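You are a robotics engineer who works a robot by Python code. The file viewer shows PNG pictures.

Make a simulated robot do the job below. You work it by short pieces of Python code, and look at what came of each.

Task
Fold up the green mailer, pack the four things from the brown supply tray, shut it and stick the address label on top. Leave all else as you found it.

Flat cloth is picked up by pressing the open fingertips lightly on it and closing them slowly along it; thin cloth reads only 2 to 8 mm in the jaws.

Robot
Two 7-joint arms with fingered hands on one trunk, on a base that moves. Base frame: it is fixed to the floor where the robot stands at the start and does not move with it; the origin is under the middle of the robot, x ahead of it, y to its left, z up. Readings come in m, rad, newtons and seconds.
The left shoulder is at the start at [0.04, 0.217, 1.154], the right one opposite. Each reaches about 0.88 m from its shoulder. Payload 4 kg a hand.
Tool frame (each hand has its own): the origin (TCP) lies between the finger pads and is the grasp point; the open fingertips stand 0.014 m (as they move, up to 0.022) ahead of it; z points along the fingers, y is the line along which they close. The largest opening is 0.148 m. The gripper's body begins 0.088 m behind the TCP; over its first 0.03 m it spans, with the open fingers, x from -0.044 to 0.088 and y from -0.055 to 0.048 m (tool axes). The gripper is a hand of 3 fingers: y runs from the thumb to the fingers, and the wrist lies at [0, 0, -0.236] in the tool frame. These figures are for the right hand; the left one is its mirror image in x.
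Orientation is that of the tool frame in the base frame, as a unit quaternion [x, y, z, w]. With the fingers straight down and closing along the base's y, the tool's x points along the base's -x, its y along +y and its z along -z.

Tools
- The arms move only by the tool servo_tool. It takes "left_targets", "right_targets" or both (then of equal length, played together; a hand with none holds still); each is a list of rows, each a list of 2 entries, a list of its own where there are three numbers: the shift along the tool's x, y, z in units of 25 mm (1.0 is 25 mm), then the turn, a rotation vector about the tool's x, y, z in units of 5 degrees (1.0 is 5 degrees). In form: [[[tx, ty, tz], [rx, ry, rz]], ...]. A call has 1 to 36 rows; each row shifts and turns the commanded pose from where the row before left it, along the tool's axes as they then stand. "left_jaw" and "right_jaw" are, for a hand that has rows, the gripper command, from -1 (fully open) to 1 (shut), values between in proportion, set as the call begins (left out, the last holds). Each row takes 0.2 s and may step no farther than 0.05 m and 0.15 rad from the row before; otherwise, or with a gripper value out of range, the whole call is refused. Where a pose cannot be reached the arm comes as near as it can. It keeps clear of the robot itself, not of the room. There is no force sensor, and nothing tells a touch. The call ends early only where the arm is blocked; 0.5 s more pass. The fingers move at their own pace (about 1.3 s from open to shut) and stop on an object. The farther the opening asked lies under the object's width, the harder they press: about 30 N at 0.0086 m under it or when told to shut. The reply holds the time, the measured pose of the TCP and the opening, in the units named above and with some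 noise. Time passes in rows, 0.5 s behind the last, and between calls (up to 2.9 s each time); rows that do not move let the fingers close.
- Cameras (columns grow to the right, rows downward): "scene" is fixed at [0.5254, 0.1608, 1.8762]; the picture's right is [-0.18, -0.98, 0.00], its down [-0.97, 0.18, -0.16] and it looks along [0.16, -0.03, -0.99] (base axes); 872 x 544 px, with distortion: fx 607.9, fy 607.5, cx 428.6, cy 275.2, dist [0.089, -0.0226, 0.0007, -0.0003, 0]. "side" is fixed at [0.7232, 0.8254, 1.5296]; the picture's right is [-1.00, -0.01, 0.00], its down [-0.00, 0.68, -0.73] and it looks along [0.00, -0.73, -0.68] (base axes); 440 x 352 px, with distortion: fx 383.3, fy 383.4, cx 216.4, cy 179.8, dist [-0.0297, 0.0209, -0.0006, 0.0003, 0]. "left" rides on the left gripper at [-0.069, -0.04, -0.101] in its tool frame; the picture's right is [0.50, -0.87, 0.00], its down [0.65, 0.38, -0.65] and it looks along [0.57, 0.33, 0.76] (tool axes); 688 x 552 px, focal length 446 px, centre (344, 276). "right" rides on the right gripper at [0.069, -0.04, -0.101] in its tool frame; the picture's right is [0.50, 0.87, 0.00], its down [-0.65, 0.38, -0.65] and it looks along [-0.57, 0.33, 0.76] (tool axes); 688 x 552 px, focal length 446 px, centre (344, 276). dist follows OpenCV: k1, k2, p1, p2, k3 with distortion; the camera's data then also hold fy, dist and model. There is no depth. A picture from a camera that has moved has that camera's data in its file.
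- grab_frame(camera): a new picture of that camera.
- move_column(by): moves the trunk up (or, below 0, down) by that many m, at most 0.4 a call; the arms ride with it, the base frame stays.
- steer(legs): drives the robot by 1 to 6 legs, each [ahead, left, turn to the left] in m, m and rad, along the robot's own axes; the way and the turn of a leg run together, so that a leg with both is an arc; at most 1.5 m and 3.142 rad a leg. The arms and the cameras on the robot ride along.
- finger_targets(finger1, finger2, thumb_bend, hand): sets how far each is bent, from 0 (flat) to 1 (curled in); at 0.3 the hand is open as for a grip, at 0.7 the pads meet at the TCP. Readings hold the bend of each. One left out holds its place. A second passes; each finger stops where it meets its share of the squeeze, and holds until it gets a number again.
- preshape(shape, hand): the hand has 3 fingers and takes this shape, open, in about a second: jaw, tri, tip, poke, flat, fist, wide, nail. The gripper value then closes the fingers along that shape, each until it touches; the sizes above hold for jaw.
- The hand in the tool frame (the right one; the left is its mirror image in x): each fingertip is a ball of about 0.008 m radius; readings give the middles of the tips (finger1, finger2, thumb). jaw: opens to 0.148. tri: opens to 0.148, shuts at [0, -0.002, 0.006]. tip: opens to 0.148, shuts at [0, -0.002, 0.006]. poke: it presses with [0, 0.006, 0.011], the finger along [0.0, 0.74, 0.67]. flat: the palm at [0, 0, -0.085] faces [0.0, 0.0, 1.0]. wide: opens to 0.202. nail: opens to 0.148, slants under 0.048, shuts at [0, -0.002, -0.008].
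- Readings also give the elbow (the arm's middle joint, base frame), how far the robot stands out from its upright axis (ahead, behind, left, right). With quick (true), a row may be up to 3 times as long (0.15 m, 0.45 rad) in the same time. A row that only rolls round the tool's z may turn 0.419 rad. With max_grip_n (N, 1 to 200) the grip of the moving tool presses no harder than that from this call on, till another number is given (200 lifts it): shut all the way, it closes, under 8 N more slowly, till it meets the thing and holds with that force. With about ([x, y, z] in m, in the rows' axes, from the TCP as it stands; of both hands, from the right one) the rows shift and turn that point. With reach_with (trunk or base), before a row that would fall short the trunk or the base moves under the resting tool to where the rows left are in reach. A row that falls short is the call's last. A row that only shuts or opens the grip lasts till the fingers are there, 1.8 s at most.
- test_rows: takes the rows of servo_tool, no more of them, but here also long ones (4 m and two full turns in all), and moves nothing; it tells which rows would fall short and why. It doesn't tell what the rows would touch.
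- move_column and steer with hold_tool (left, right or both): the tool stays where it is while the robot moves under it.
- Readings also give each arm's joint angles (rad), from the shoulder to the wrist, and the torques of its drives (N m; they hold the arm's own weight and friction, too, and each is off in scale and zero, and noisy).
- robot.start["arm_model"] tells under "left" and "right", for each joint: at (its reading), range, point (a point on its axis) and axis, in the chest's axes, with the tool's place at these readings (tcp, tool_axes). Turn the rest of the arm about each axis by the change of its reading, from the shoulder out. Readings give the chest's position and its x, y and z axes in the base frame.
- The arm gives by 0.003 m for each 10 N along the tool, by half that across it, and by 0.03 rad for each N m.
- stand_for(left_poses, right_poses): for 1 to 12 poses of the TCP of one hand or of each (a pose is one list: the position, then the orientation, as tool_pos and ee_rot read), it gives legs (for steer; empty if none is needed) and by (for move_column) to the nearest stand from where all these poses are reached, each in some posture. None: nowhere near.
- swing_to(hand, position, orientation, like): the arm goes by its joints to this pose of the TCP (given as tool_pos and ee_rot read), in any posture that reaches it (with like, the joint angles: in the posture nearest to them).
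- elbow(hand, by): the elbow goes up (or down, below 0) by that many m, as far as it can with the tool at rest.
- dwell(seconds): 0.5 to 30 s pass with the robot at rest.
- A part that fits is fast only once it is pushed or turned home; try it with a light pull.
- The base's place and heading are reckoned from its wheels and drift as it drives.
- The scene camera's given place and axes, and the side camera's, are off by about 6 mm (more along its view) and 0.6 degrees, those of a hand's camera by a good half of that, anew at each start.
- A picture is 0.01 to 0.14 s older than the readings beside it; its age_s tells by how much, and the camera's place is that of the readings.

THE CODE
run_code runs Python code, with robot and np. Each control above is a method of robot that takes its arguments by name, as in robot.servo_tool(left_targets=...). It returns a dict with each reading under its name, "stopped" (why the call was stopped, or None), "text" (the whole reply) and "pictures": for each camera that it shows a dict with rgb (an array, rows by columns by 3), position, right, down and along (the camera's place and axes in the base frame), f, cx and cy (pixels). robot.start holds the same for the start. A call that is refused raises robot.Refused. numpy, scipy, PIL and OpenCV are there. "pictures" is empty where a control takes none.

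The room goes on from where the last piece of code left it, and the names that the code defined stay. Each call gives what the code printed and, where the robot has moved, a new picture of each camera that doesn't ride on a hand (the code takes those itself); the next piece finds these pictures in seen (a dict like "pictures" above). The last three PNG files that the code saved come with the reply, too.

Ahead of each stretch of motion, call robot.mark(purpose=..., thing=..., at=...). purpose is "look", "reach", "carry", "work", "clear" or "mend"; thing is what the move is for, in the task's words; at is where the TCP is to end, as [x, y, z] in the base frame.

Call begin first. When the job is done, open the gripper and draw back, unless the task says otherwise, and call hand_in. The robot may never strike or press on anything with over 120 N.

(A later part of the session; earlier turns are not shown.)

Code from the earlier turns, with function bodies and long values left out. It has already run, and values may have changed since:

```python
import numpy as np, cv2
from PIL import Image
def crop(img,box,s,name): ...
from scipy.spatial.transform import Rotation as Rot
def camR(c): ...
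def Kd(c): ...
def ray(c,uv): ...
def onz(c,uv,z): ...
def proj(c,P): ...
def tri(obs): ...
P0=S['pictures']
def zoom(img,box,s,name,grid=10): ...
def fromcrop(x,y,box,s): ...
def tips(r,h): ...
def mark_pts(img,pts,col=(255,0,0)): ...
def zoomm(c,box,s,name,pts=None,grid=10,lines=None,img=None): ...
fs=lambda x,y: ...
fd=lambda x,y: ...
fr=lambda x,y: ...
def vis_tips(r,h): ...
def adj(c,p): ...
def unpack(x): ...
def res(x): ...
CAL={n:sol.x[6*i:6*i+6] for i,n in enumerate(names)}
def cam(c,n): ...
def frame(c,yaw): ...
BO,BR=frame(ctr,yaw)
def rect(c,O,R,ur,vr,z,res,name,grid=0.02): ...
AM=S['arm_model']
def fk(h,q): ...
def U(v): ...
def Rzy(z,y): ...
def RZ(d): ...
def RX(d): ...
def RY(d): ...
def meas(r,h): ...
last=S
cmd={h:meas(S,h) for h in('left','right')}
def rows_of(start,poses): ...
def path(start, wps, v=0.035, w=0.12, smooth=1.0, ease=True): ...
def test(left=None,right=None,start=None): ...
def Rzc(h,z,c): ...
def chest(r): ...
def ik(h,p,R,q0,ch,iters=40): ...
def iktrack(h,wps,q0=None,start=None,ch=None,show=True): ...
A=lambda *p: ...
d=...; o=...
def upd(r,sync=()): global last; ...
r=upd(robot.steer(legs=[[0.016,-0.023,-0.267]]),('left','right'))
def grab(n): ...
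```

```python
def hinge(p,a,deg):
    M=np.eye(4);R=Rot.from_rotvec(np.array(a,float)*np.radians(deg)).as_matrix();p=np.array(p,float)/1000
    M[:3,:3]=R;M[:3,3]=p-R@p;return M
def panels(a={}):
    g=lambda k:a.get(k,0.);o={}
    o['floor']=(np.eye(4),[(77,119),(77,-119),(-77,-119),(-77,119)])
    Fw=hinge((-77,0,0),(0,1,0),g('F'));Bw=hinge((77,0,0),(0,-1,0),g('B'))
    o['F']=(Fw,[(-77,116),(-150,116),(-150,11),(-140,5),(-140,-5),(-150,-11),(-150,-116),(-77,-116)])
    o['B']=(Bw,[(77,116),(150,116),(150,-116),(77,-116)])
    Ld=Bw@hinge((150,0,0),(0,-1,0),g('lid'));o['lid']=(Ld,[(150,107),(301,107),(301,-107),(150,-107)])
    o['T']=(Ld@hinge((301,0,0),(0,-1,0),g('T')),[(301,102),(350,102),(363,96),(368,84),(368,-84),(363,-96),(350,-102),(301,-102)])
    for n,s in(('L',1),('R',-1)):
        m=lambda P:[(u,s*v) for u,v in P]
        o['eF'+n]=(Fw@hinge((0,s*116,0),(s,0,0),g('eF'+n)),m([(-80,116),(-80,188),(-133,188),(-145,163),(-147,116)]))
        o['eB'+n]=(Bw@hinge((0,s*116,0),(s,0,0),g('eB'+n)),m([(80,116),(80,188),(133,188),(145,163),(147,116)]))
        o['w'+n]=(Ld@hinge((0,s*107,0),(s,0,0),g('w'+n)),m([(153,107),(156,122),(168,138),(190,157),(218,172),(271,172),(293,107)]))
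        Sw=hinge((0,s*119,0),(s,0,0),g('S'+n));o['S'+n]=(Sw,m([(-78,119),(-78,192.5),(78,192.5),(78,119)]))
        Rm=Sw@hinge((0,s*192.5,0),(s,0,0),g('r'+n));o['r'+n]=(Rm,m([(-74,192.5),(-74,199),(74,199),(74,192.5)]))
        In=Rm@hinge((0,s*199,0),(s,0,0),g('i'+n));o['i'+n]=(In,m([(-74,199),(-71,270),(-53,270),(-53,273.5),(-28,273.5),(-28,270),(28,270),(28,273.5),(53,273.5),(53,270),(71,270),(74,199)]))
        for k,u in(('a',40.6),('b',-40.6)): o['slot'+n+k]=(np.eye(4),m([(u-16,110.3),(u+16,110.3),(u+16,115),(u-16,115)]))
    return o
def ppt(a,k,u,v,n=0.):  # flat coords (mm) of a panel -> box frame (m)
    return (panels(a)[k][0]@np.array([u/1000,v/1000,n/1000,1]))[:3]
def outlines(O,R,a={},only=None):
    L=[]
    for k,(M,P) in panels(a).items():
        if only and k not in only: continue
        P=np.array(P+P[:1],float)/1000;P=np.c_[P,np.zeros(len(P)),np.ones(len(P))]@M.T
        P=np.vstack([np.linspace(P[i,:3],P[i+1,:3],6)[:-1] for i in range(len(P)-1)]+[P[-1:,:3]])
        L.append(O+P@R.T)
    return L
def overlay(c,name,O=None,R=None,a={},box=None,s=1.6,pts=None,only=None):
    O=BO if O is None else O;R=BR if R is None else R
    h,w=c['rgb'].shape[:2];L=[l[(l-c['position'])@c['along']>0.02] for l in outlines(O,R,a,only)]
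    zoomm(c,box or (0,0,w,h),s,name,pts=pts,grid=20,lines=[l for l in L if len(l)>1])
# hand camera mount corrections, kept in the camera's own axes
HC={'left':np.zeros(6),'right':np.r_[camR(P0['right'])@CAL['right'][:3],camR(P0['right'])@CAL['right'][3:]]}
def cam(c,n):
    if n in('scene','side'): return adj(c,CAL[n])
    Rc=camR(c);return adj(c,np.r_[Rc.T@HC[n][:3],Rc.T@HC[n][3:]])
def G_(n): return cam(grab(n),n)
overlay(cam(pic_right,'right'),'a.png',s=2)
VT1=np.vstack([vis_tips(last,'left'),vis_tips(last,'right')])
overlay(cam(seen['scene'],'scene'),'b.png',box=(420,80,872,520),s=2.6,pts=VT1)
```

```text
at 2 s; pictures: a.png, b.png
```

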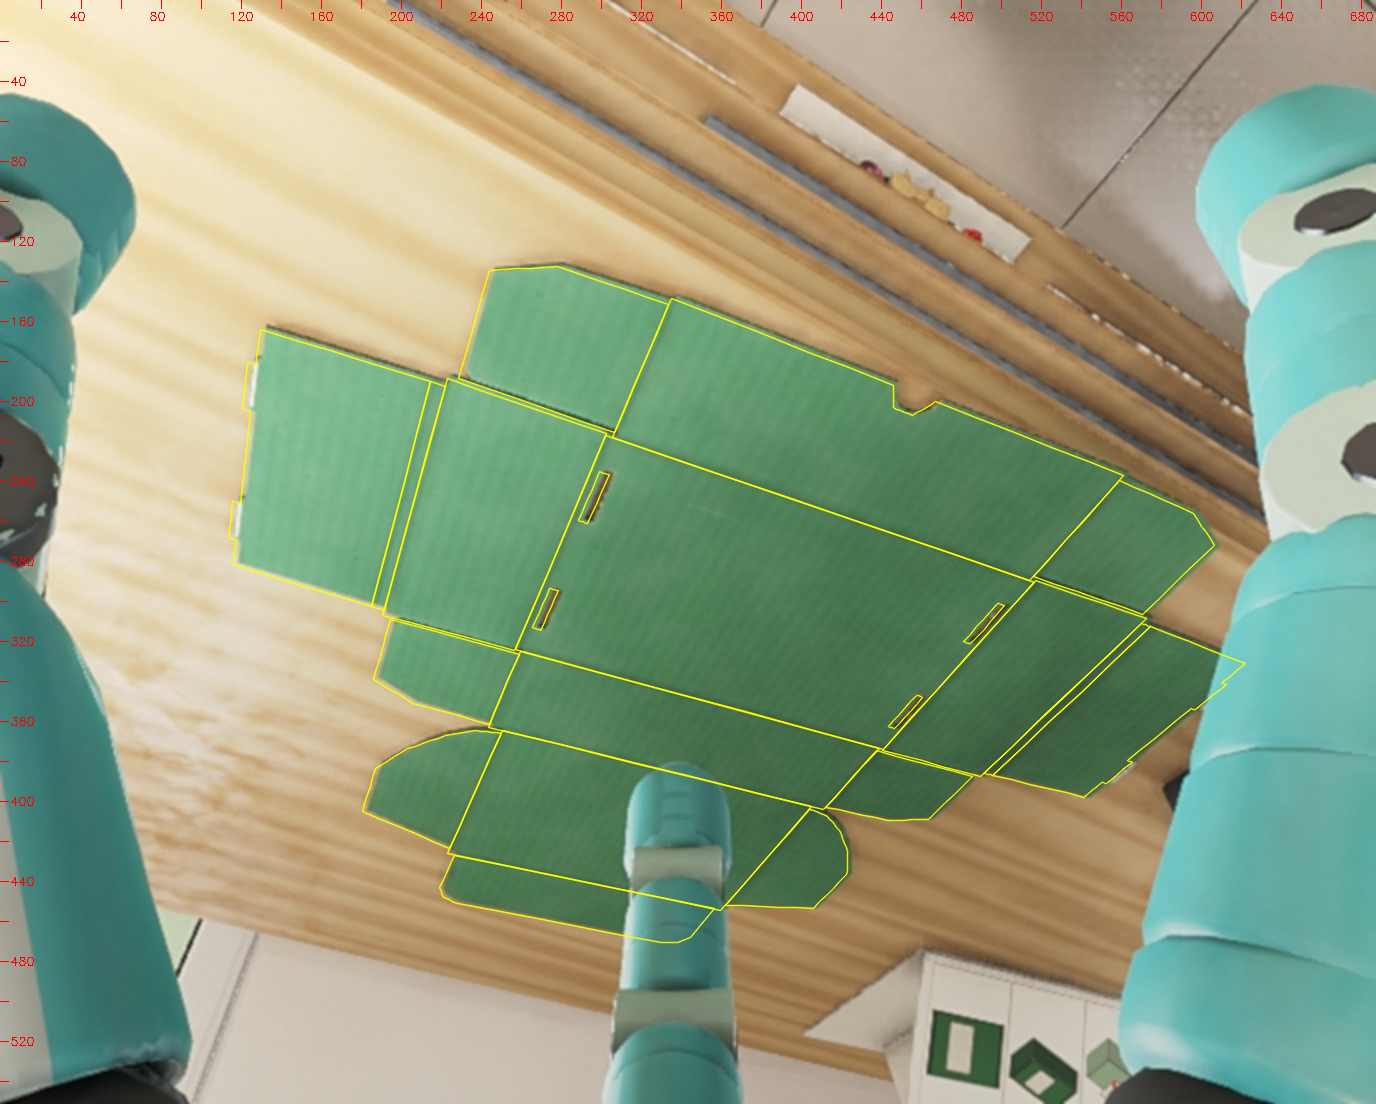

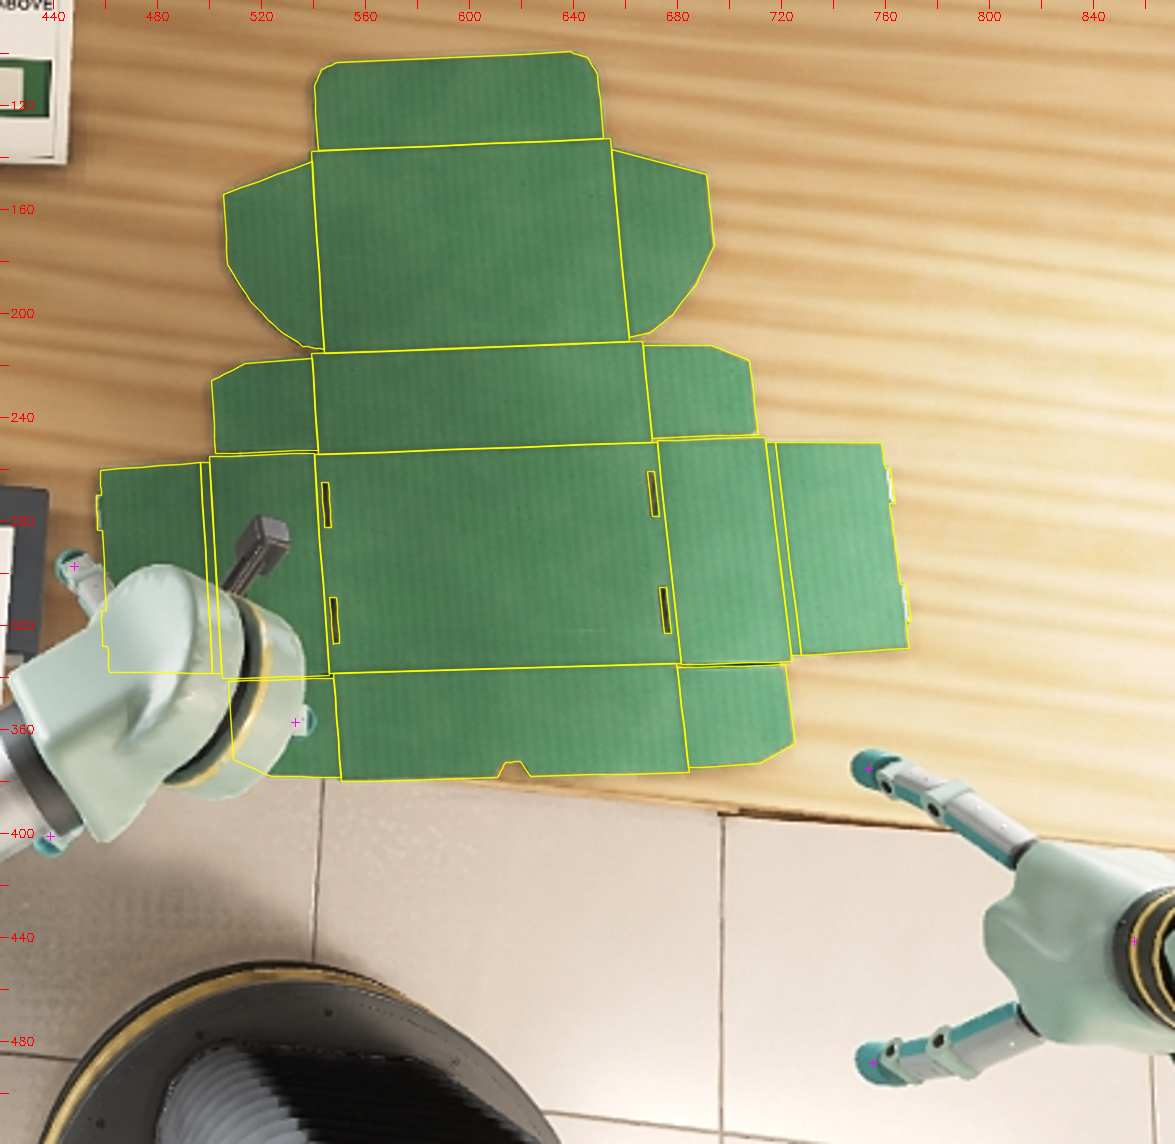

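```python
TR=RZ(-15.3);EDGE=0.493
def Tp(*p): return TR@np.array(p,float)
def Tinv(p): return TR.T@np.array(p,float)
def Tz(h,z,c): return TR@Rzc(h,z,c)
def Bp(u,v,h): return BO+BR@np.array([u,v,h])/1000
def Bz(h,z,c): return BR@Rzc(h,z,c)
def Binv(p): return (np.array(p)-BO)@BR*1000
def jaw(w): return float(np.clip(1-2*w/0.148,-1,1))
def report(r,hands):
    for h in hands:
        p,R=meas(r,h);dp=(p-cmd[h][0])*1000;dr=np.degrees(Rot.from_matrix(R@cmd[h][1].T).as_rotvec())
        print(h,'T',np.round(Tinv(p),4),'lag mm(T)',np.round(Tinv(dp),1),'deg',np.round(Tinv(dr),1),'w',r[h+'_grip_width'],'q',np.round(r[h+'_joint angles'],2))
def go(left=None,right=None,left_jaw=None,right_jaw=None,quiet=False,**extra):
    P={h:list(ps) for h,ps in(('left',left),('right',right)) if ps}
    n=max(len(p) for p in P.values())
    for h in P: P[h]+=[P[h][-1]]*(n-len(P[h]))
    k=int(np.ceil(n/36));cuts=np.linspace(0,n,k+1).astype(int)
    for i,(a,b) in enumerate(zip(cuts[:-1],cuts[1:])):
        kw=dict(extra)
        for h in P: kw[h+'_targets']=rows_of(cmd[h],P[h][a:b])
        if i==0:
            if left_jaw is not None: kw['left_jaw']=left_jaw
            if right_jaw is not None: kw['right_jaw']=right_jaw
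        r=upd(robot.servo_tool(**kw))
        for h in P: cmd[h]=P[h][b-1]
        if r['stopped']: print(r['text']);break
    extra_lines=[l for l in r['text'].split('\n') if not any(l.startswith(s) for s in('time','left_','right_','trunk travel','robot x','stands out','chest'))]
    if extra_lines: print('TEXT',extra_lines)
    if not quiet: report(r,P)
    return r
def testp(left=None,right=None):
    n=max(len(left or []),len(right or []));k=int(np.ceil(n/36))
    f=lambda ps:None if not ps else (list(ps)+[ps[-1]]*(n-len(ps)))[::-1][::k][::-1]
    return test(f(left),f(right)).split('\n')[0]
RL=Bz('left',[0,0,-1],[0,1,0])
Lw=[(Bp(0,65,90),Bz('left',[0,0,-1],[0.3,1,0])),(Bp(0,65,36),RL,0.025)]
Rw=[(Tp(0.43,-0.19,0.91),Tz('right',[.1,.1,-1],[.3,-1,0])),(Tp(0.40,-0.14,0.80),Tz('right',[.35,.5,-.8],[1,-.5,.3])),(Tp(0.39,-0.115,0.735),Tz('right',[.7,.7,-.17],[.3,-.3,1]))]
pl=path(cmd['left'],Lw,w=0.135);pr=path(cmd['right'],Rw,w=0.135)
print(len(pl),len(pr));iktrack('left',Lw);iktrack('right',Rw)
def arcF(t,r=52,off=18): t=np.radians(t);return np.array([-r*np.cos(t)-off*np.sin(t),r*np.sin(t)-off*np.cos(t)])/1000
RF=Rw[-1][1]
more=[(Tp(0.506+arcF(t)[0],-0.06,0.779+arcF(t)[1]),RF) for t in(-25,20,60,110)]
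print(testp(pl,pr));print(testp(None,pr+more))
```

```text
18 27
left [ 1.41  0.16 -1.38  0.96 -2.44  1.97  0.5 ] err 0.000 elbow [0.46 0.1  1.1 ] wrist [ 0.63 -0.12  1.1 ]
left [ 1.3   0.13 -1.33  0.9  -2.52  1.9   0.78] err 0.000 elbow [0.46 0.1  1.06] wrist [ 0.63 -0.12  1.05]
right [ 1.52  0.81 -1.55  2.22 -2.23  1.77  1.09] err 0.000 elbow [ 0.19 -0.55  1.14] wrist [ 0.34 -0.31  1.14]
right [ 1.13  0.97 -1.74  2.37 -2.79  0.98  0.67] err 0.000 elbow [ 0.12 -0.57  1.05] wrist [ 0.24 -0.33  0.99]
right [-0.15  0.72 -0.73  1.95 -2.3  -0.08 -1.03] err 0.014 elbow [-0.09 -0.46  0.87] wrist [ 0.14 -0.33  0.77]
right hand would fall short: row 20, 21, 22, 23, 24, 25, 26, 27 (row 20: joint 5 at its end (1 is at the shoulder); short by 0.007 m and 0.105 rad; another posture of the arm reaches the last pose; with reach_with the robot looks for a place from which the rows are in reach)
right hand would fall short: row 20, 21, 22, 23, 24, 25, 26, 27, 28, 29, 30, 31 (row 20: joint 5 at its end (1 is at the shoulder); short by 0.007 m and 0.105 rad; another posture of the arm reaches the last pose; with reach_with the robot looks for a place from which the rows are in reach)
at 2 s; pictures: scene, side
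```

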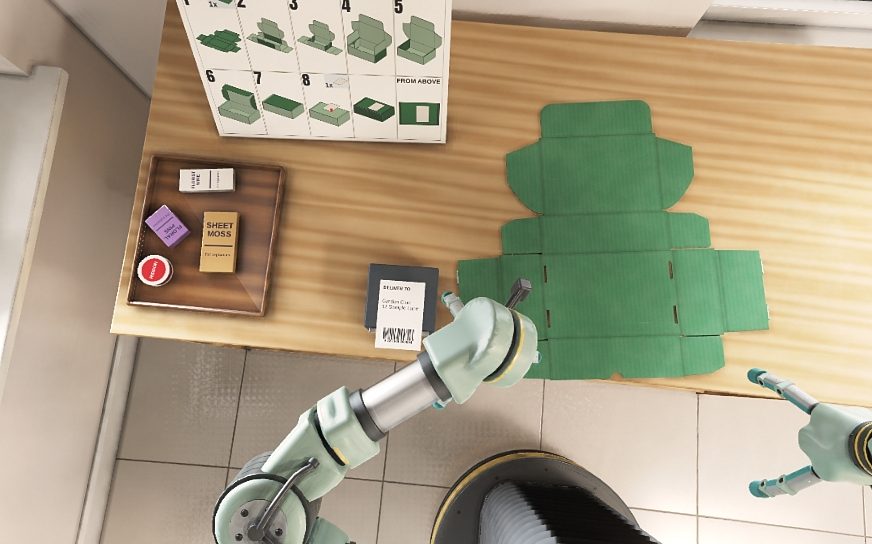

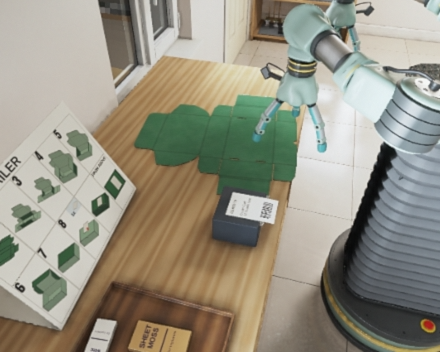

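```python
def dirv(yaw,pitch): y,p=np.radians([yaw,pitch]);return np.array([np.cos(y)*np.cos(p),np.sin(y)*np.cos(p),np.sin(p)])
def Rypr(h,yaw,pitch,roll):
    # hand along (yaw,pitch); roll 0 = camera on top, + = camera toward the robot's right when pointing forward
    z=dirv(yaw,pitch);up=dirv(yaw,pitch+90);rt=np.cross(z,up);a=np.radians(roll)
    return Rzc(h,z,up*np.cos(a)+rt*np.sin(a))
for yaw,pit,roll in((20,-10,0),(20,-10,40),(30,-10,30),(10,-15,30),(25,0,30)):
    RF=TR@Rypr('right',yaw,pit,roll)
    Rw=[(Tp(0.44,-0.18,0.91),TR@Rypr('right',yaw,-78,95)),(Tp(0.45,-0.15,0.80),TR@Rypr('right',yaw,-48,(95+roll)/2)),(Tp(0.45,-0.11,0.73),RF)]
    pr=path(cmd['right'],Rw,w=0.135)
    more=[(Tp(0.506+arcF(t)[0],-0.11,0.779+arcF(t)[1]),RF) for t in(-25,20,60,110)]
    print(yaw,pit,roll,len(pr),testp(None,pr+more));iktrack('right',Rw+more[-1:])
```

```text
20 -10 0 26 right hand would fall short: row 15, 16, 17, 18, 19, 20, 21, 22, 23, 24, 25, 26 (row 15: joint 5 at its end (1 is at the shoulder); short by 0.008 m and 0.07 rad; another posture of the arm reaches the last pose; with reach_with the robot looks for a place from which the rows are in reach)
right [ 1.54  0.77 -1.59  2.26 -2.35  1.77  1.21] err 0.000 elbow [ 0.2  -0.54  1.15] wrist [ 0.33 -0.29  1.14]
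right [ 1.79  0.37 -2.57  2.44 -2.86  1.4   1.65] err 0.178 elbow [ 0.29 -0.45  1.21] wrist [ 0.24 -0.26  1.01]
right [ 1.5  -0.4  -2.57  2.19 -2.86  2.2   1.78] err 0.349 elbow [ 0.35 -0.18  1.11] wrist [ 0.18 -0.06  0.91]
right [ 1.84 -0.4  -2.57  2.37 -2.86  2.07  1.86] err 0.333 elbow [ 0.35 -0.18  1.22] wrist [ 0.21 -0.1   0.99]
20 -10 40 23 right hand would fall short: row 14, 15, 16, 17, 18, 19, 20, 21, 22, 23 (row 14: joint 5 at its end (1 is at the shoulder); short by 0.004 m and 0.017 rad; another posture of the arm reaches the last pose; with reach_with the robot looks for a place from which the rows are in reach)
right [ 1.54  0.77 -1.59  2.26 -2.35  1.77  1.21] err 0.000 elbow [ 0.2  -0.54  1.15] wrist [ 0.33 -0.29  1.14]
right [ 1.79  0.37 -2.57  2.44 -2.86  1.4   1.99] err 0.178 elbow [ 0.29 -0.45  1.21] wrist [ 0.24 -0.26  1.01]
right [ 1.5  -0.4  -2.57  2.19 -2.86  2.2   2.48] err 0.349 elbow [ 0.35 -0.18  1.11] wrist [ 0.18 -0.06  0.91]
right [ 1.84 -0.4  -2.57  2.37 -2.86  2.07  2.56] err 0.333 elbow [ 0.35 -0.18  1.22] wrist [ 0.21 -0.1   0.99]
30 -10 30 25 right hand would fall short: row 16, 17, 18, 19, 20, 21, 22, 23, 24, 25 (row 16: joint 5 at its end (1 is at the shoulder); short by 0.007 m and 0.052 rad; another posture of the arm reaches the last pose; with reach_with the robot looks for a place from which the rows are in reach)
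right [ 1.54  0.79 -1.59  2.25 -2.3   1.71  1.03] err 0.000 elbow [ 0.2  -0.55  1.15] wrist [ 0.33 -0.3   1.14]
right [ 0.96  0.9  -1.51  2.36 -2.86  1.32  0.75] err 0.096 elbow [ 0.12 -0.56  1.01] wrist [ 0.25 -0.31  0.99]
right [-0.27  0.29 -0.34  1.9  -2.38  0.22 -1.24] err 0.141 elbow [-0.09 -0.32  0.81] wrist [ 0.18 -0.28  0.77]
right [-0.12  0.13 -0.15  2.12 -2.71  0.77 -1.2 ] err 0.000 elbow [-0.03 -0.28  0.79] wrist [ 0.24 -0.3   0.88]
10 -15 30 22 right hand would fall short: row 13, 14, 15, 16, 17, 18, 19, 20, 21, 22 (row 13: joint 5 at its end (1 is at the shoulder); short by 0.006 m and 0.035 rad; another posture of the arm reaches the last pose; with reach_with the robot looks for a place from which the rows are in reach)
right [ 1.54  0.75 -1.59  2.26 -2.39  1.82  1.39] err 0.000 elbow [ 0.21 -0.54  1.15] wrist [ 0.33 -0.29  1.14]
right [ 1.82  0.14 -2.57  2.41 -2.86  1.51  2.2 ] err 0.130 elbow [ 0.33 -0.37  1.22] wrist [ 0.25 -0.21  1.01]
right [ 1.51 -0.4  -2.57  2.15 -2.86  2.12  2.22] err 0.276 elbow [ 0.35 -0.18  1.11] wrist [ 0.2  -0.06  0.91]
right [ 1.85 -0.4  -2.57  2.31 -2.86  1.97  2.27] err 0.258 elbow [ 0.35 -0.18  1.22] wrist [ 0.22 -0.09  0.98]
25 0 30 25 right hand would fall short: row 15, 16, 17, 18, 19, 20, 21, 22, 23, 24, 25 (row 15: joint 5 at its end (1 is at the shoulder); short by 0.009 m and 0.052 rad; another posture of the arm reaches the last pose; with reach_with the robot looks for a place from which the rows are in reach)
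right [ 1.54  0.78 -1.59  2.25 -2.32  1.74  1.12] err 0.000 elbow [ 0.2  -0.55  1.15] wrist [ 0.33 -0.3   1.14]
right [ 1.31  0.84 -1.93  2.39 -2.86  1.41  1.1 ] err 0.138 elbow [ 0.17 -0.56  1.08] wrist [ 0.25 -0.3   1.  ]
right [ 1.4  -0.4  -2.57  2.1  -2.86  2.37  2.32] err 0.419 elbow [ 0.34 -0.18  1.07] wrist [ 0.18 -0.05  0.89]
right [ 1.73 -0.4  -2.57  2.31 -2.86  2.26  2.47] err 0.404 elbow [ 0.35 -0.18  1.18] wrist [ 0.21 -0.09  0.96]
at 2 s; pictures: scene, side
```

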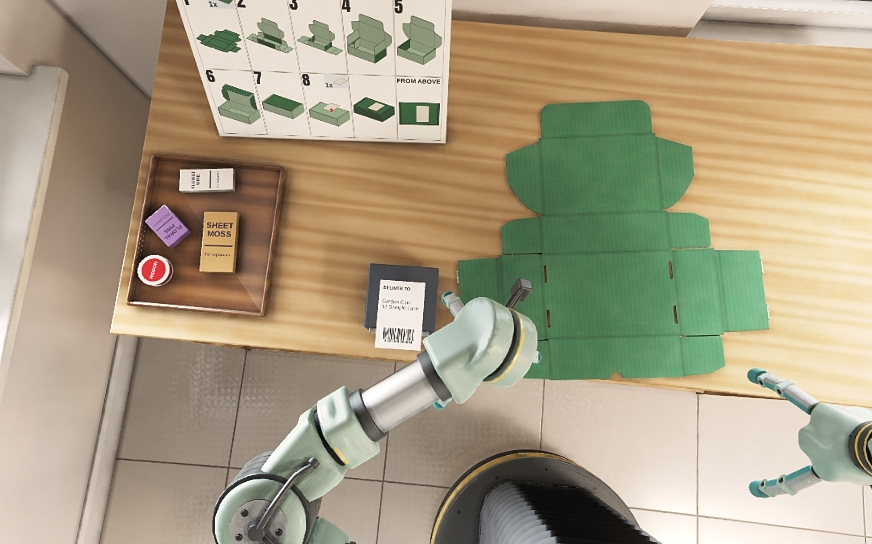

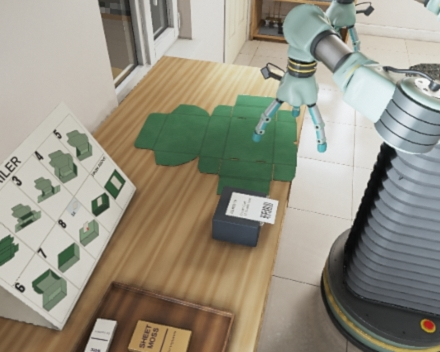

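```python
def ik_all(h,p,R,ch=None,n=30,seed=0):
    ch=ch or chest(last);rng=np.random.default_rng(seed);lim=np.array(AM[h]['range']);out=[]
    for i in range(n):
        q0=np.array([rng.uniform(-.3,1.6),rng.uniform(.2,1.1),rng.uniform(-1.6,0),rng.uniform(1,2.2),rng.uniform(-2.6,2.6),rng.uniform(-2,2),rng.uniform(-2,2)])
        q,e,P=ik(h,p,R,q0,ch,60)
        if e<1e-3: out.append((q,P))
    return out
def ik_sw(h,p,R,q0,q2,ch=None):
    # IK with shoulder abduction held at q2
    cp,cR=ch or chest(last);p=cR.T@(p-cp);R=cR.T@R;q=np.array(q0,float);q[1]=q2;idx=[0,2,3,4,5,6]
    for _ in range(60):
        t,Q,P,A=fk(h,q);e=np.r_[p-t,0.3*Rot.from_matrix(R@Q.T).as_rotvec()]
        if np.linalg.norm(e)<2e-4: break
        J=np.vstack([np.cross(A,t-P).T,0.3*A.T])[:,idx]
        dq=J.T@np.linalg.solve(J@J.T+1e-5*np.eye(6),e);dq*=min(1,0.3/max(1e-9,abs(dq).max()));q[idx]+=dq
    q[4:]=(q[4:]+np.pi)%(2*np.pi)-np.pi
    return q,np.linalg.norm(e),P@cR.T+cp
for tcp in((0.46,-0.08,0.73),(0.47,-0.22,0.72)):
  for q2 in(0.35,0.8):
    print(tcp,q2)
    for pit in(10,-10,-30,-50,-70):
        s=''
        for yaw in(0,20,40,60,80):
            best=None
            for q5 in(-2,0,2):
                q,e,P=ik_sw('right',Tp(*tcp),TR@Rypr('right',yaw,pit,30),[.3,.6,-.7,1.9,q5,1,0],q2)
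                if e<1e-3 and q[5]>0: best=q;break
            s+=' | %5.2f %4.2f %5.2f'%tuple(best[4:]) if best is not None else ' |       none      '
        print('%4d'%pit,s)
```

```text
(0.46, -0.08, 0.73) 0.35
  10  |       none       |  0.80 0.78  1.65 | -0.25 0.61  2.81 | -0.93 1.03 -3.00 | -1.20 1.53 -3.05
 -10  |  1.60 1.44  0.60 |  2.02 0.50  0.57 | -2.01 0.30 -1.58 | -1.70 0.88 -2.18 | -1.74 1.39 -2.50
 -30  |  2.03 1.67  0.18 |  2.60 1.05 -0.23 | -2.92 0.92 -0.95 | -2.42 1.16 -1.62 | -2.25 1.50 -2.10
 -50  |  2.37 2.05 -0.05 |  2.69 1.70 -0.47 |  3.08 1.57 -0.94 | -2.89 1.62 -1.42 | -2.69 1.77 -1.87
 -70  |  2.82 2.21 -0.07 |  2.86 2.13 -0.53 |  3.00 2.06 -0.94 | -3.13 2.04 -1.34 | -3.00 2.06 -1.73
(0.46, -0.08, 0.73) 0.8
  10  |       none       |       none       |       none       |       none       |       none      
 -10  |       none       |       none       |       none       |       none       |       none      
 -30  |       none       |       none       |       none       | -2.49 0.37 -0.58 |       none      
 -50  |       none       |       none       |       none       |       none       |       none      
 -70  |       none       |       none       |       none       |       none       |       none      
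(0.47, -0.22, 0.72) 0.35
  10  |  0.82 0.90  1.59 | -0.05 0.66  2.60 | -0.87 1.03 -3.06 | -1.37 1.61 -3.05 | -1.96 2.30  2.78
 -10  |  1.83 0.60  0.74 | -1.99 0.15 -1.49 | -1.60 0.79 -2.22 | -1.78 1.42 -2.53 | -2.12 2.01 -2.93
 -30  |  2.52 1.04 -0.13 | -2.96 0.84 -0.84 | -2.40 1.09 -1.60 | -2.29 1.53 -2.14 | -2.44 2.00 -2.63
 -50  |  2.64 1.68 -0.52 |  3.04 1.56 -0.96 | -2.93 1.64 -1.46 | -2.80 1.86 -1.97 | -2.83 2.14 -2.46
 -70  |  2.62 2.26 -0.81 |  2.79 2.19 -1.17 |  2.93 2.19 -1.57 |  3.01 2.26 -1.98 |  3.02 2.38 -2.42
(0.47, -0.22, 0.72) 0.8
  10  |       none       |       none       |  0.56 1.18  2.21 |       none       |       none      
 -10  |       none       |  1.64 0.63  1.30 | -0.01 0.28  3.09 | -0.76 0.81 -2.75 | -0.77 1.31 -3.02
 -30  |  2.20 1.55  0.66 |  2.76 0.75  0.20 | -2.39 0.50 -0.90 | -1.70 0.82 -1.84 | -1.52 1.21 -2.35
 -50  |  2.75 1.62  0.36 |  3.10 1.28 -0.20 | -2.71 1.13 -0.79 | -2.31 1.19 -1.39 | -2.06 1.35 -1.91
 -70  |       none       | -2.91 1.60 -0.25 | -2.75 1.55 -0.73 | -2.57 1.53 -1.18 | -2.39 1.53 -1.59
at 2 s; pictures: none, as the robot has not moved
```

```python
RF=TR@Rypr('right',60,-10,225)
Rw=[(Tp(0.44,-0.13,0.90),TR@Rypr('right',80,-70,232)),(Tp(0.44,-0.075,0.79),TR@Rypr('right',72,-42,230)),(Tp(0.45,-0.055,0.71),RF)]
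pr=path(cmd['right'],Rw,w=0.12)
more=[(Tp(0.506+arcF(t)[0],-0.05,0.779+arcF(t)[1]),RF) for t in(-25,20,60,110)]
print(len(pr),testp(None,pr+more));iktrack('right',Rw+more[-1:]);print(testp(pl,pr))
```

```text
15 every row is in reach
right [ 1.17  0.73 -1.15  2.14 -2.29  1.81  2.36] err 0.000 elbow [ 0.2  -0.53  1.05] wrist [ 0.36 -0.31  1.12]
right [ 0.55  0.74 -0.94  2.07 -2.33  1.08  2.39] err 0.000 elbow [ 0.09 -0.51  0.92] wrist [ 0.31 -0.33  0.95]
right [ 0.08  0.51 -0.66  1.63 -1.25  0.5   1.11] err 0.000 elbow [-0.   -0.41  0.83] wrist [ 0.25 -0.34  0.75]
right [ 0.5   0.73 -1.02  1.87 -1.71  0.2   2.13] err 0.000 elbow [ 0.08 -0.5   0.91] wrist [ 0.31 -0.35  0.87]
every row is in reach
at 2 s; pictures: scene, side
```

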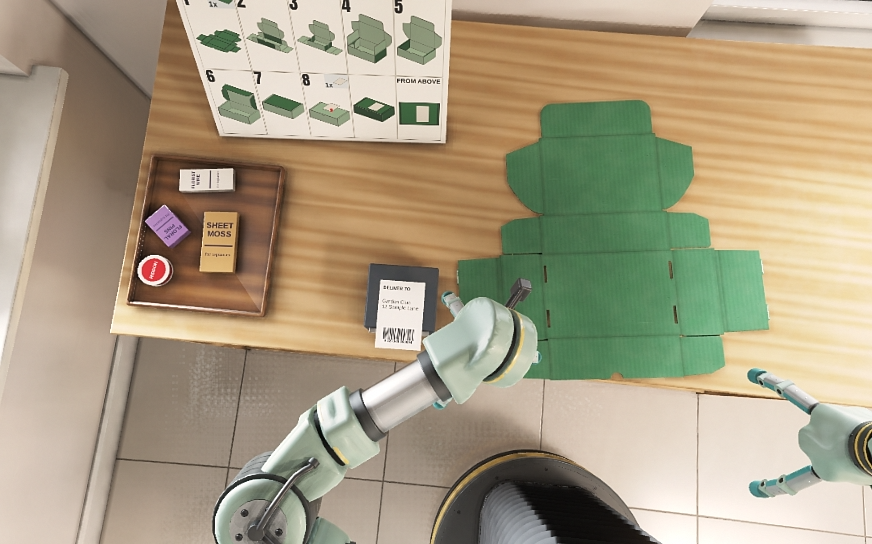

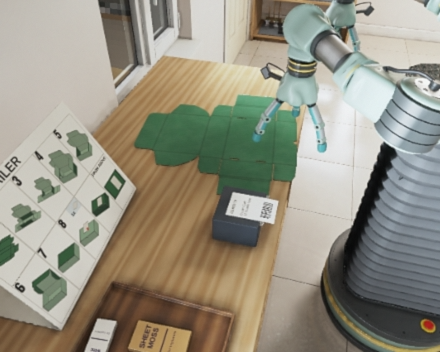

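```python
robot.mark(purpose='reach',thing='green mailer',at=list(map(float,Bp(0,65,22))))
r=go(pl,pr,left_jaw=jaw(0.062),right_jaw=1)
print(r['left_fingertips'],r['left_bend'],r['right_fingertips'],r['right_bend'],r['right_elbow'],r['chest position'])
cl=G_('left');overlay(cl,'a.png',s=2)
cr=G_('right');overlay(cr,'b.png',s=1.2)
```

```text
TEXT ["left joints allow a turn about the tool's z of: [3.84, -2.269]", "right joints allow a turn about the tool's z of: [3.84, -4.189]"]
left T [0.6379 0.0497 0.8176] lag mm(T) [0.1 1.9 2.5] deg [ 0.2  0.3 -0.1] w 0.0605 q [ 1.32  0.14 -1.38  0.92 -2.46  1.87  0.8 ]
right T [ 0.4473 -0.0528  0.7145] lag mm(T) [-2.7  2.2  4.5] deg [-0.3 -2.   0.2] w 0.0482 q [ 0.05  0.5  -0.64  1.65 -1.27  0.51  1.07]
[[-0.0347, 0.0186, 0.0053], [0.0341, 0.0184, 0.0059], [-0.0004, -0.0392, 0.0063]] [0.53, 0.53, 0.54] [[0.0132, 0.0075, 0.0066], [-0.0548, 0.0537, 0.002], [0.0003, -0.0207, 0.0065]] [0.66, 0.34, 0.63] [-0.0071, -0.4053, 0.8292] [0.014, -0.027, 1.1554]
at 8 s; pictures: scene, side, a.png, b.png
```

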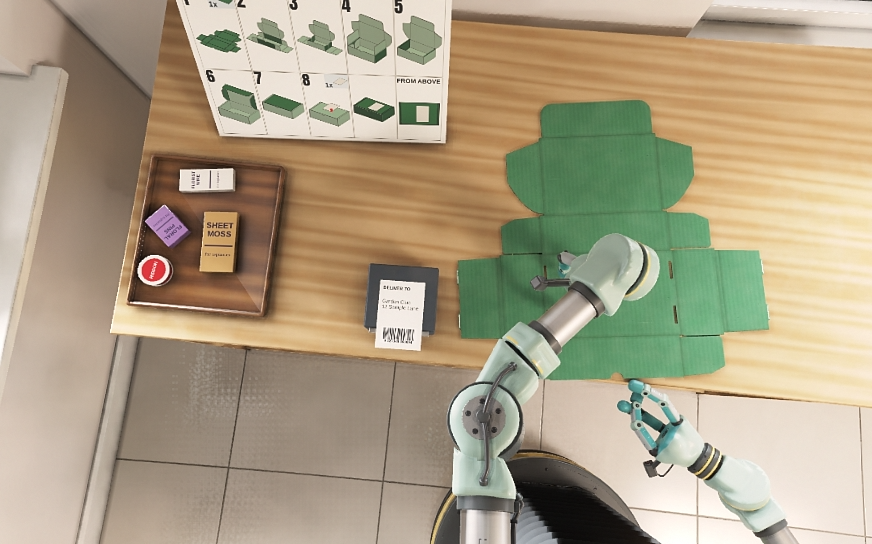

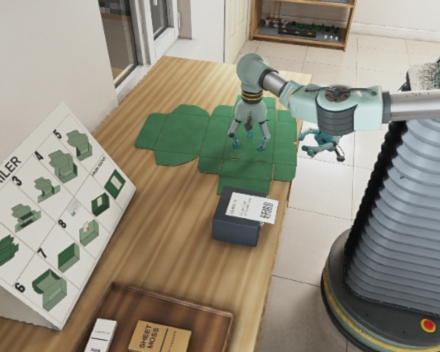

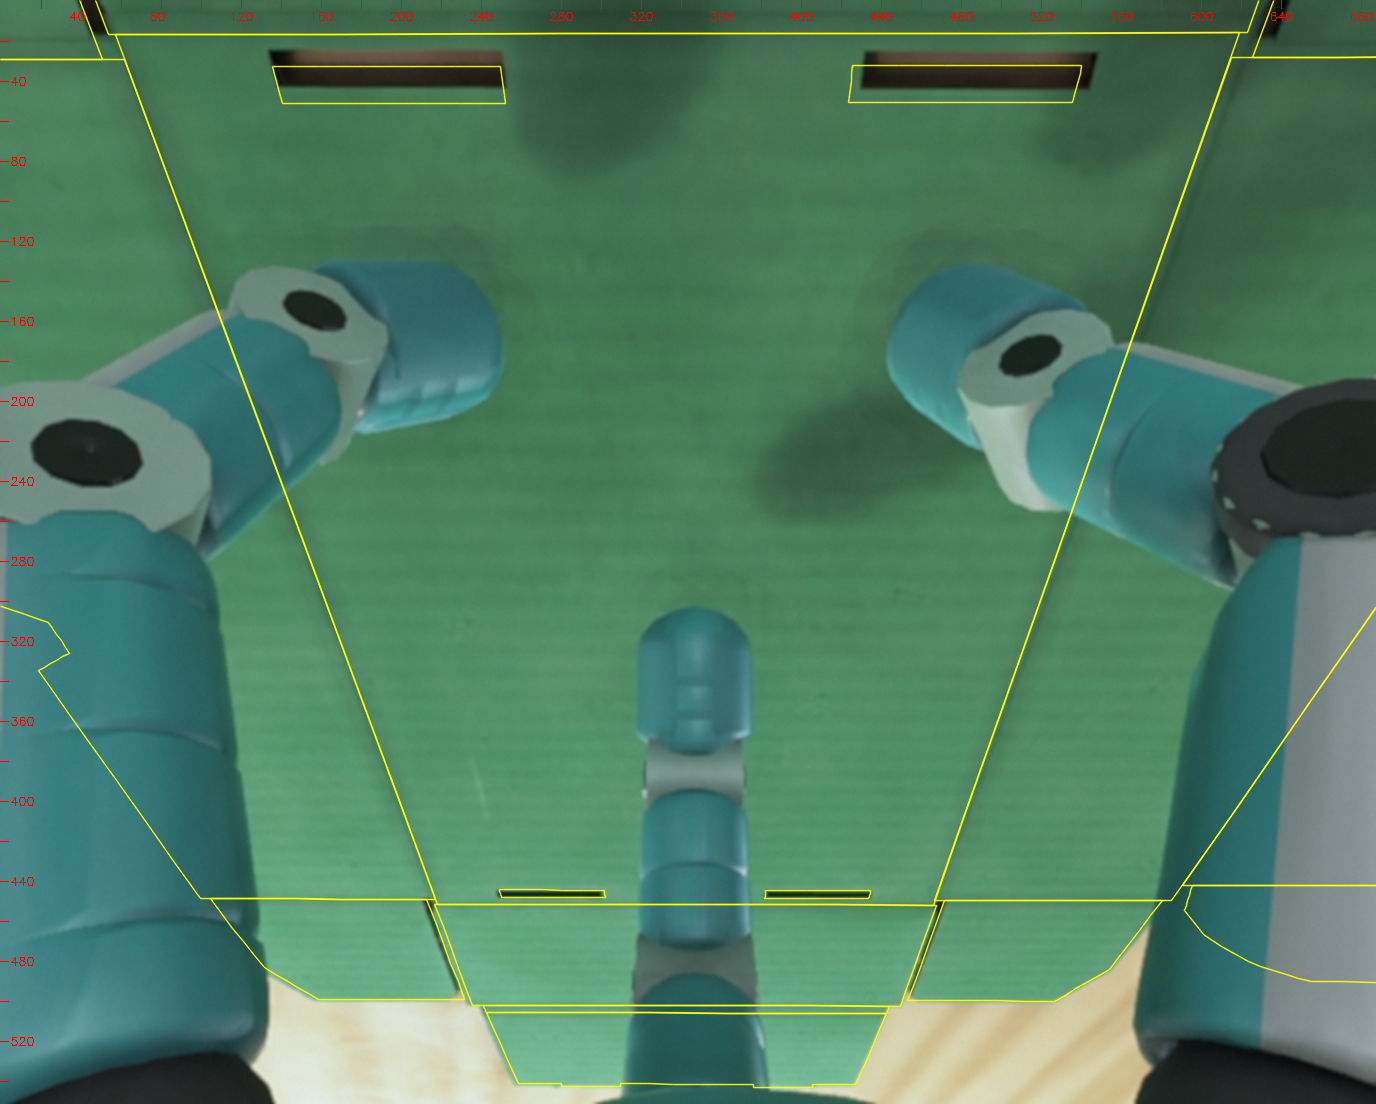

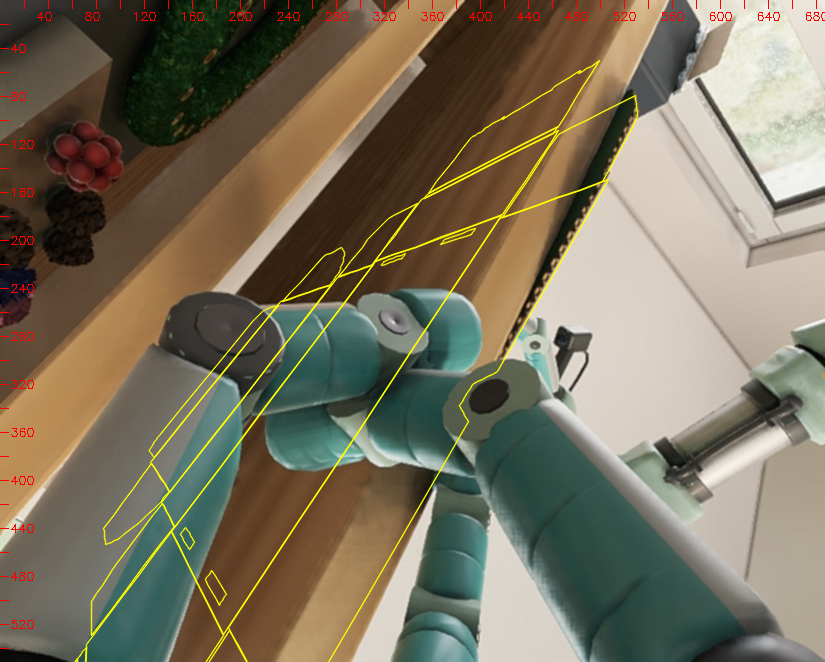

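```python
print(last['time']);print(np.array([Tinv(t) for t in tips(last,'right')]))
g=robot.grab_frame(camera='right');print(g['text'])
zoomm(cam(seen['scene'],'scene'),(590,350,730,490),8,'a.png',tips(last,'right'))
zoomm(cam(seen['side'],'side'),(270,100,380,190),8,'b.png',tips(last,'right'))
Image.fromarray(g['pictures']['right']['rgb']).resize((1376,1104)).save('c.png')
```

```text
6.7
[[ 0.438  -0.0393  0.7167]
 [ 0.4856 -0.0603  0.7806]
 [ 0.4539 -0.0529  0.6938]]
taken
at 10 s; pictures: a.png, b.png, c.png
```

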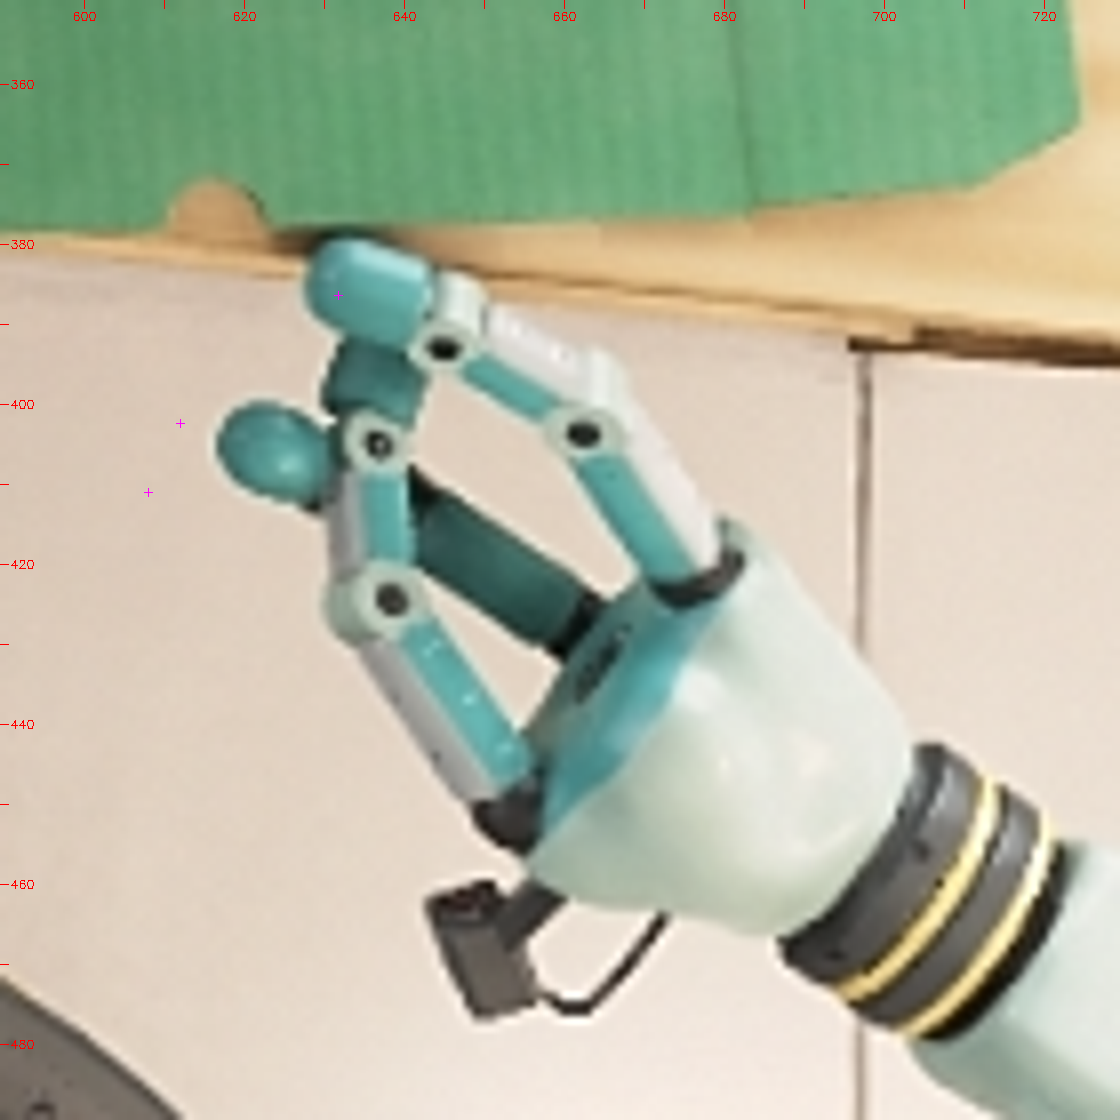

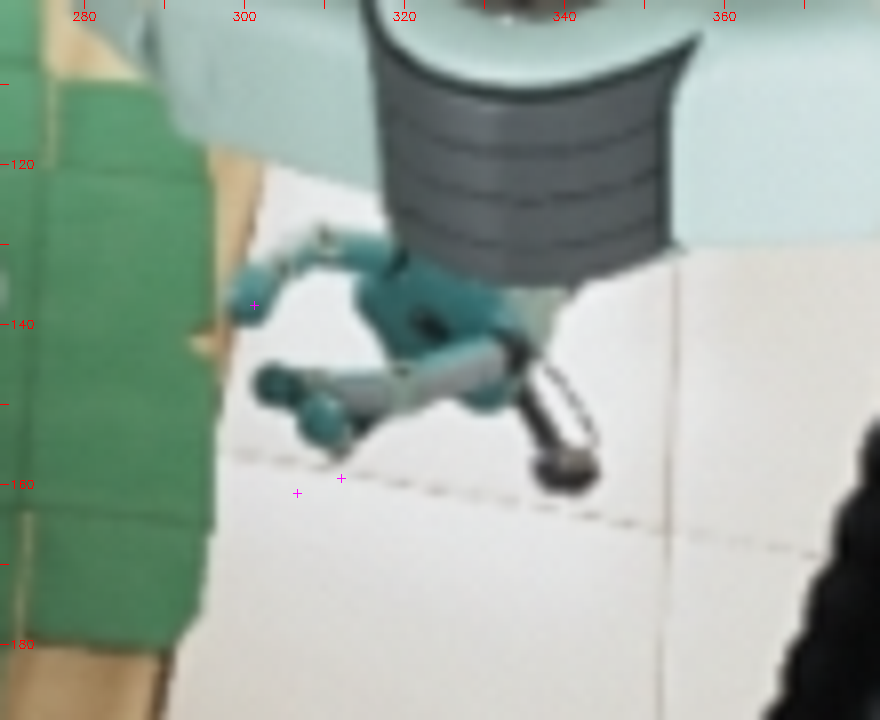

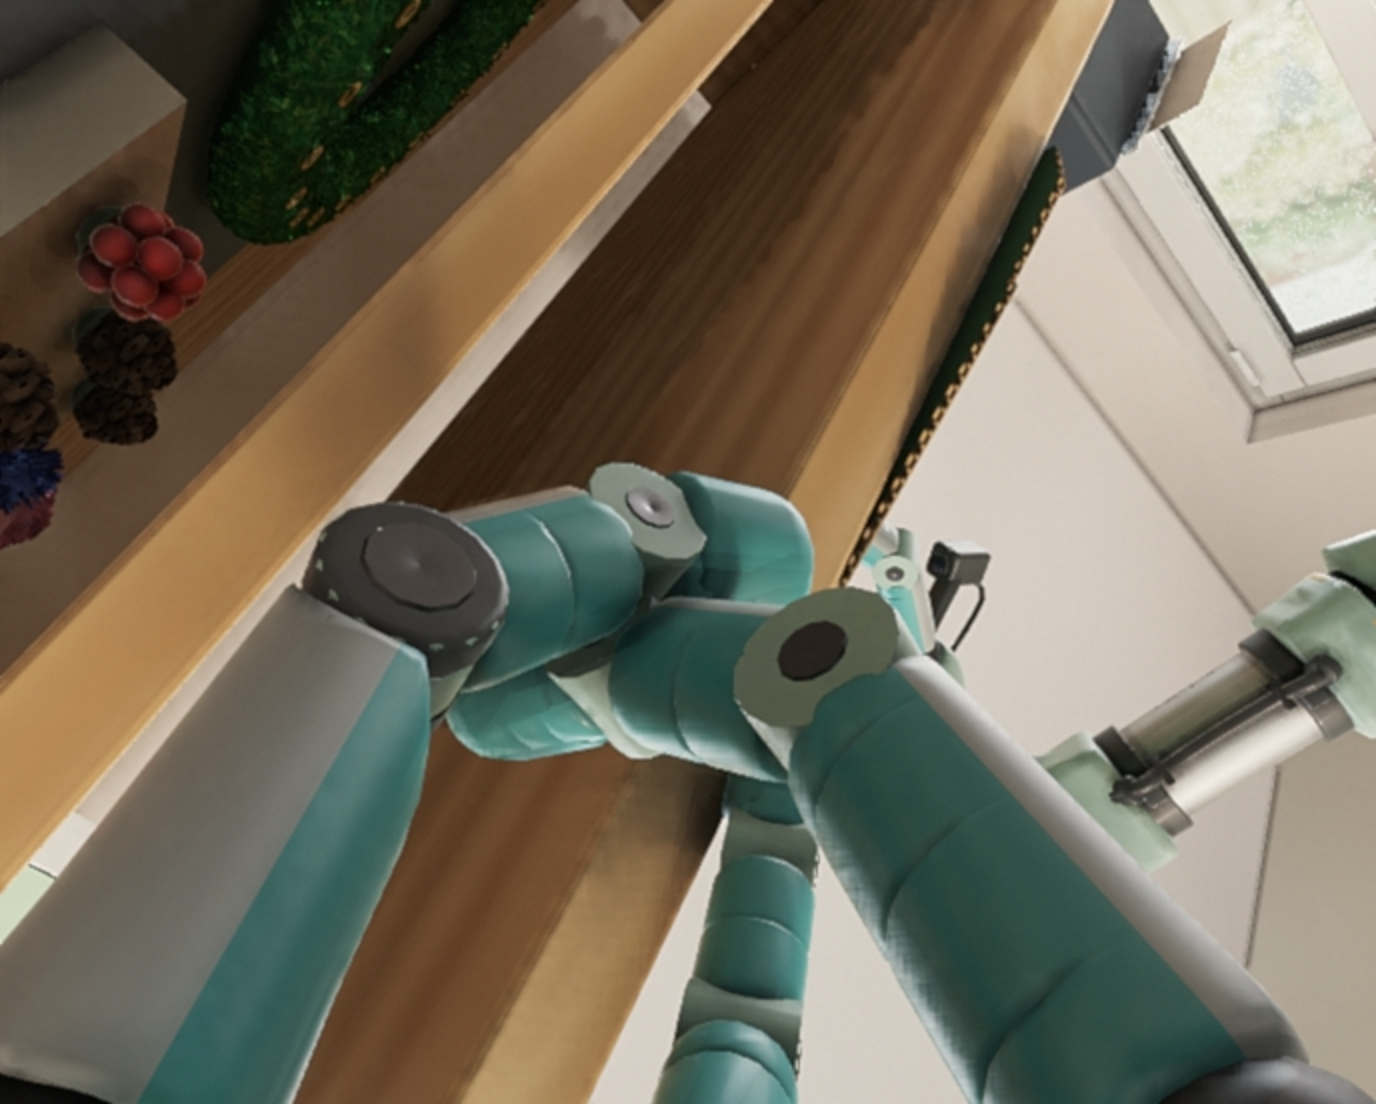

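```python
robot.mark(purpose='mend',thing='right finger caught on the table edge',at=list(map(float,Tp(0.415,-0.055,0.715))))
r=go(right=path(cmd['right'],[(Tp(0.44,-0.055,0.72),RF),(Tp(0.415,-0.055,0.72),RF)],v=0.012),right_jaw=jaw(0.075))
print(r['time'],r['right_fingertips'],r['right_bend'])
Image.fromarray(grab('right')['rgb']).save('a.png')
```

```text
TEXT ["right joints allow a turn about the tool's z of: [4.014, -4.189]"]
right T [ 0.414  -0.0563  0.72  ] lag mm(T) [-1.  -1.3  0. ] deg [ 0.2 -0.1 -0.1] w 0.0745 q [-0.01  0.56 -0.66  1.76 -1.29  0.43  1.17]
12.8 [[0.0391, 0.0233, 0.0063], [-0.0402, 0.0237, 0.0066], [-0.0004, -0.0448, 0.0057]] [0.5, 0.5, 0.5]
at 13 s; pictures: scene, side, a.png
```

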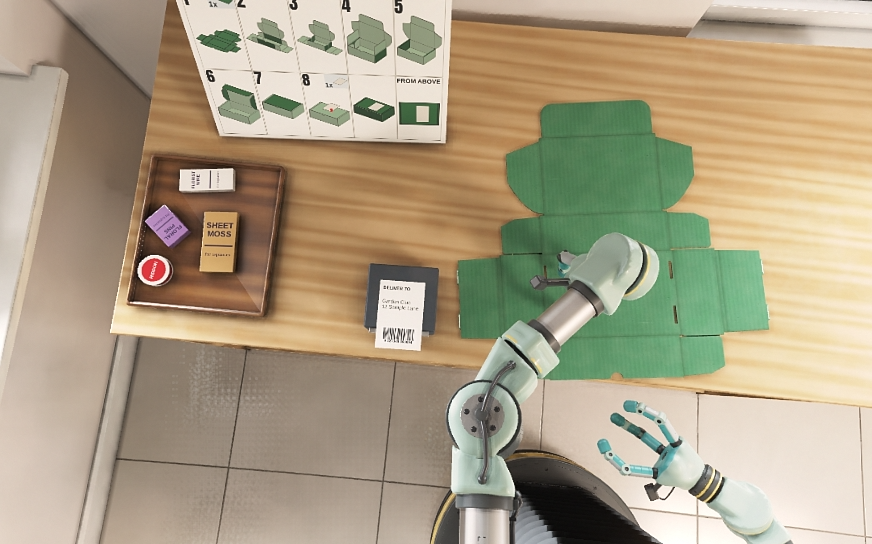

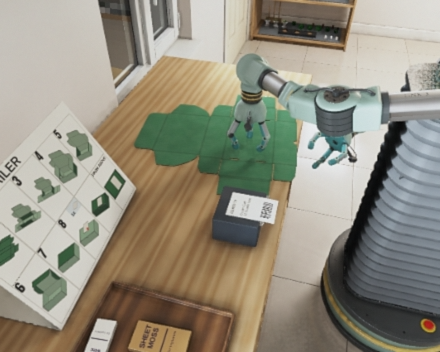

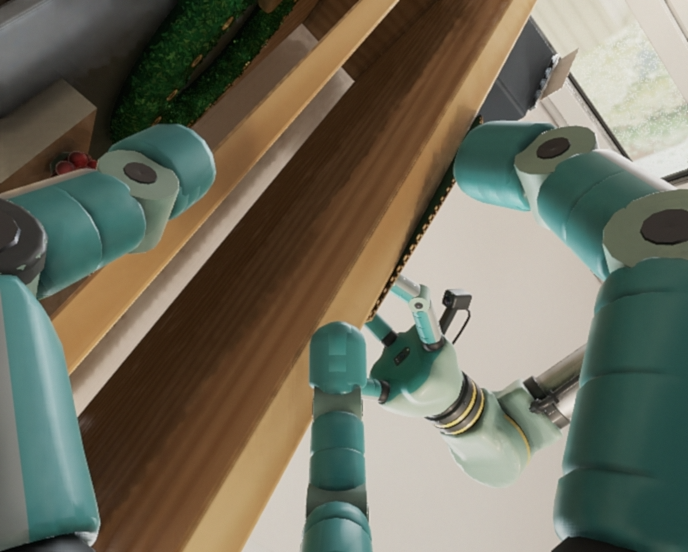

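```python
report(last,['left']);print(last['left_joint torques'])
robot.mark(purpose='reach',thing='green mailer',at=list(map(float,Bp(0,65,12))))
r=go(left=path(cmd['left'],[(Bp(0,65,19),RL,0.012),(Bp(0,65,12),RL,0.004)]),right=path(cmd['right'],[(Tp(0.42,-0.055,0.71),RF)]),right_jaw=jaw(0.003))
print(r['time'],r['left_fingertips'],r['left_joint torques'],r['right_fingertips'],r['right_bend'])
cl=G_('left');overlay(cl,'a.png',s=1.5)
```

```text
left T [0.6401 0.0491 0.8172] lag mm(T) [2.3 1.3 2.1] deg [ 0.3  0.4 -0.1] w 0.0605 q [ 1.32  0.15 -1.38  0.93 -2.46  1.88  0.81]
[22.68, 0.0, 4.7, 1.57, 0.0, -0.12, 0.06]
TEXT ["left joints allow a turn about the tool's z of: [3.84, -2.269]", "right joints allow a turn about the tool's z of: [4.014, -4.189]"]
left T [0.6402 0.0471 0.7975] lag mm(T) [ 2.3 -0.7  6.4] deg [0.2 0.2 0. ] w 0.0621 q [ 1.29  0.13 -1.38  0.88 -2.46  1.83  0.8 ]
right T [ 0.4188 -0.0562  0.7111] lag mm(T) [-1.2 -1.2  1.1] deg [ 0.2 -0.1 -0.1] w 0.034 q [-0.01  0.53 -0.65  1.72 -1.27  0.47  1.11]
14.3 [[-0.0346, 0.0187, 0.006], [0.0324, 0.0187, 0.0058], [-0.0004, -0.0392, 0.0063]] [16.07, -1.03, 2.4, 0.98, -0.07, -0.57, 0.06] [[0.0239, 0.0145, 0.0059], [-0.0224, 0.0131, 0.0061], [-0.0002, -0.0227, 0.006]] [0.6, 0.6, 0.62]
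at 14 s; pictures: scene, side, a.png
```

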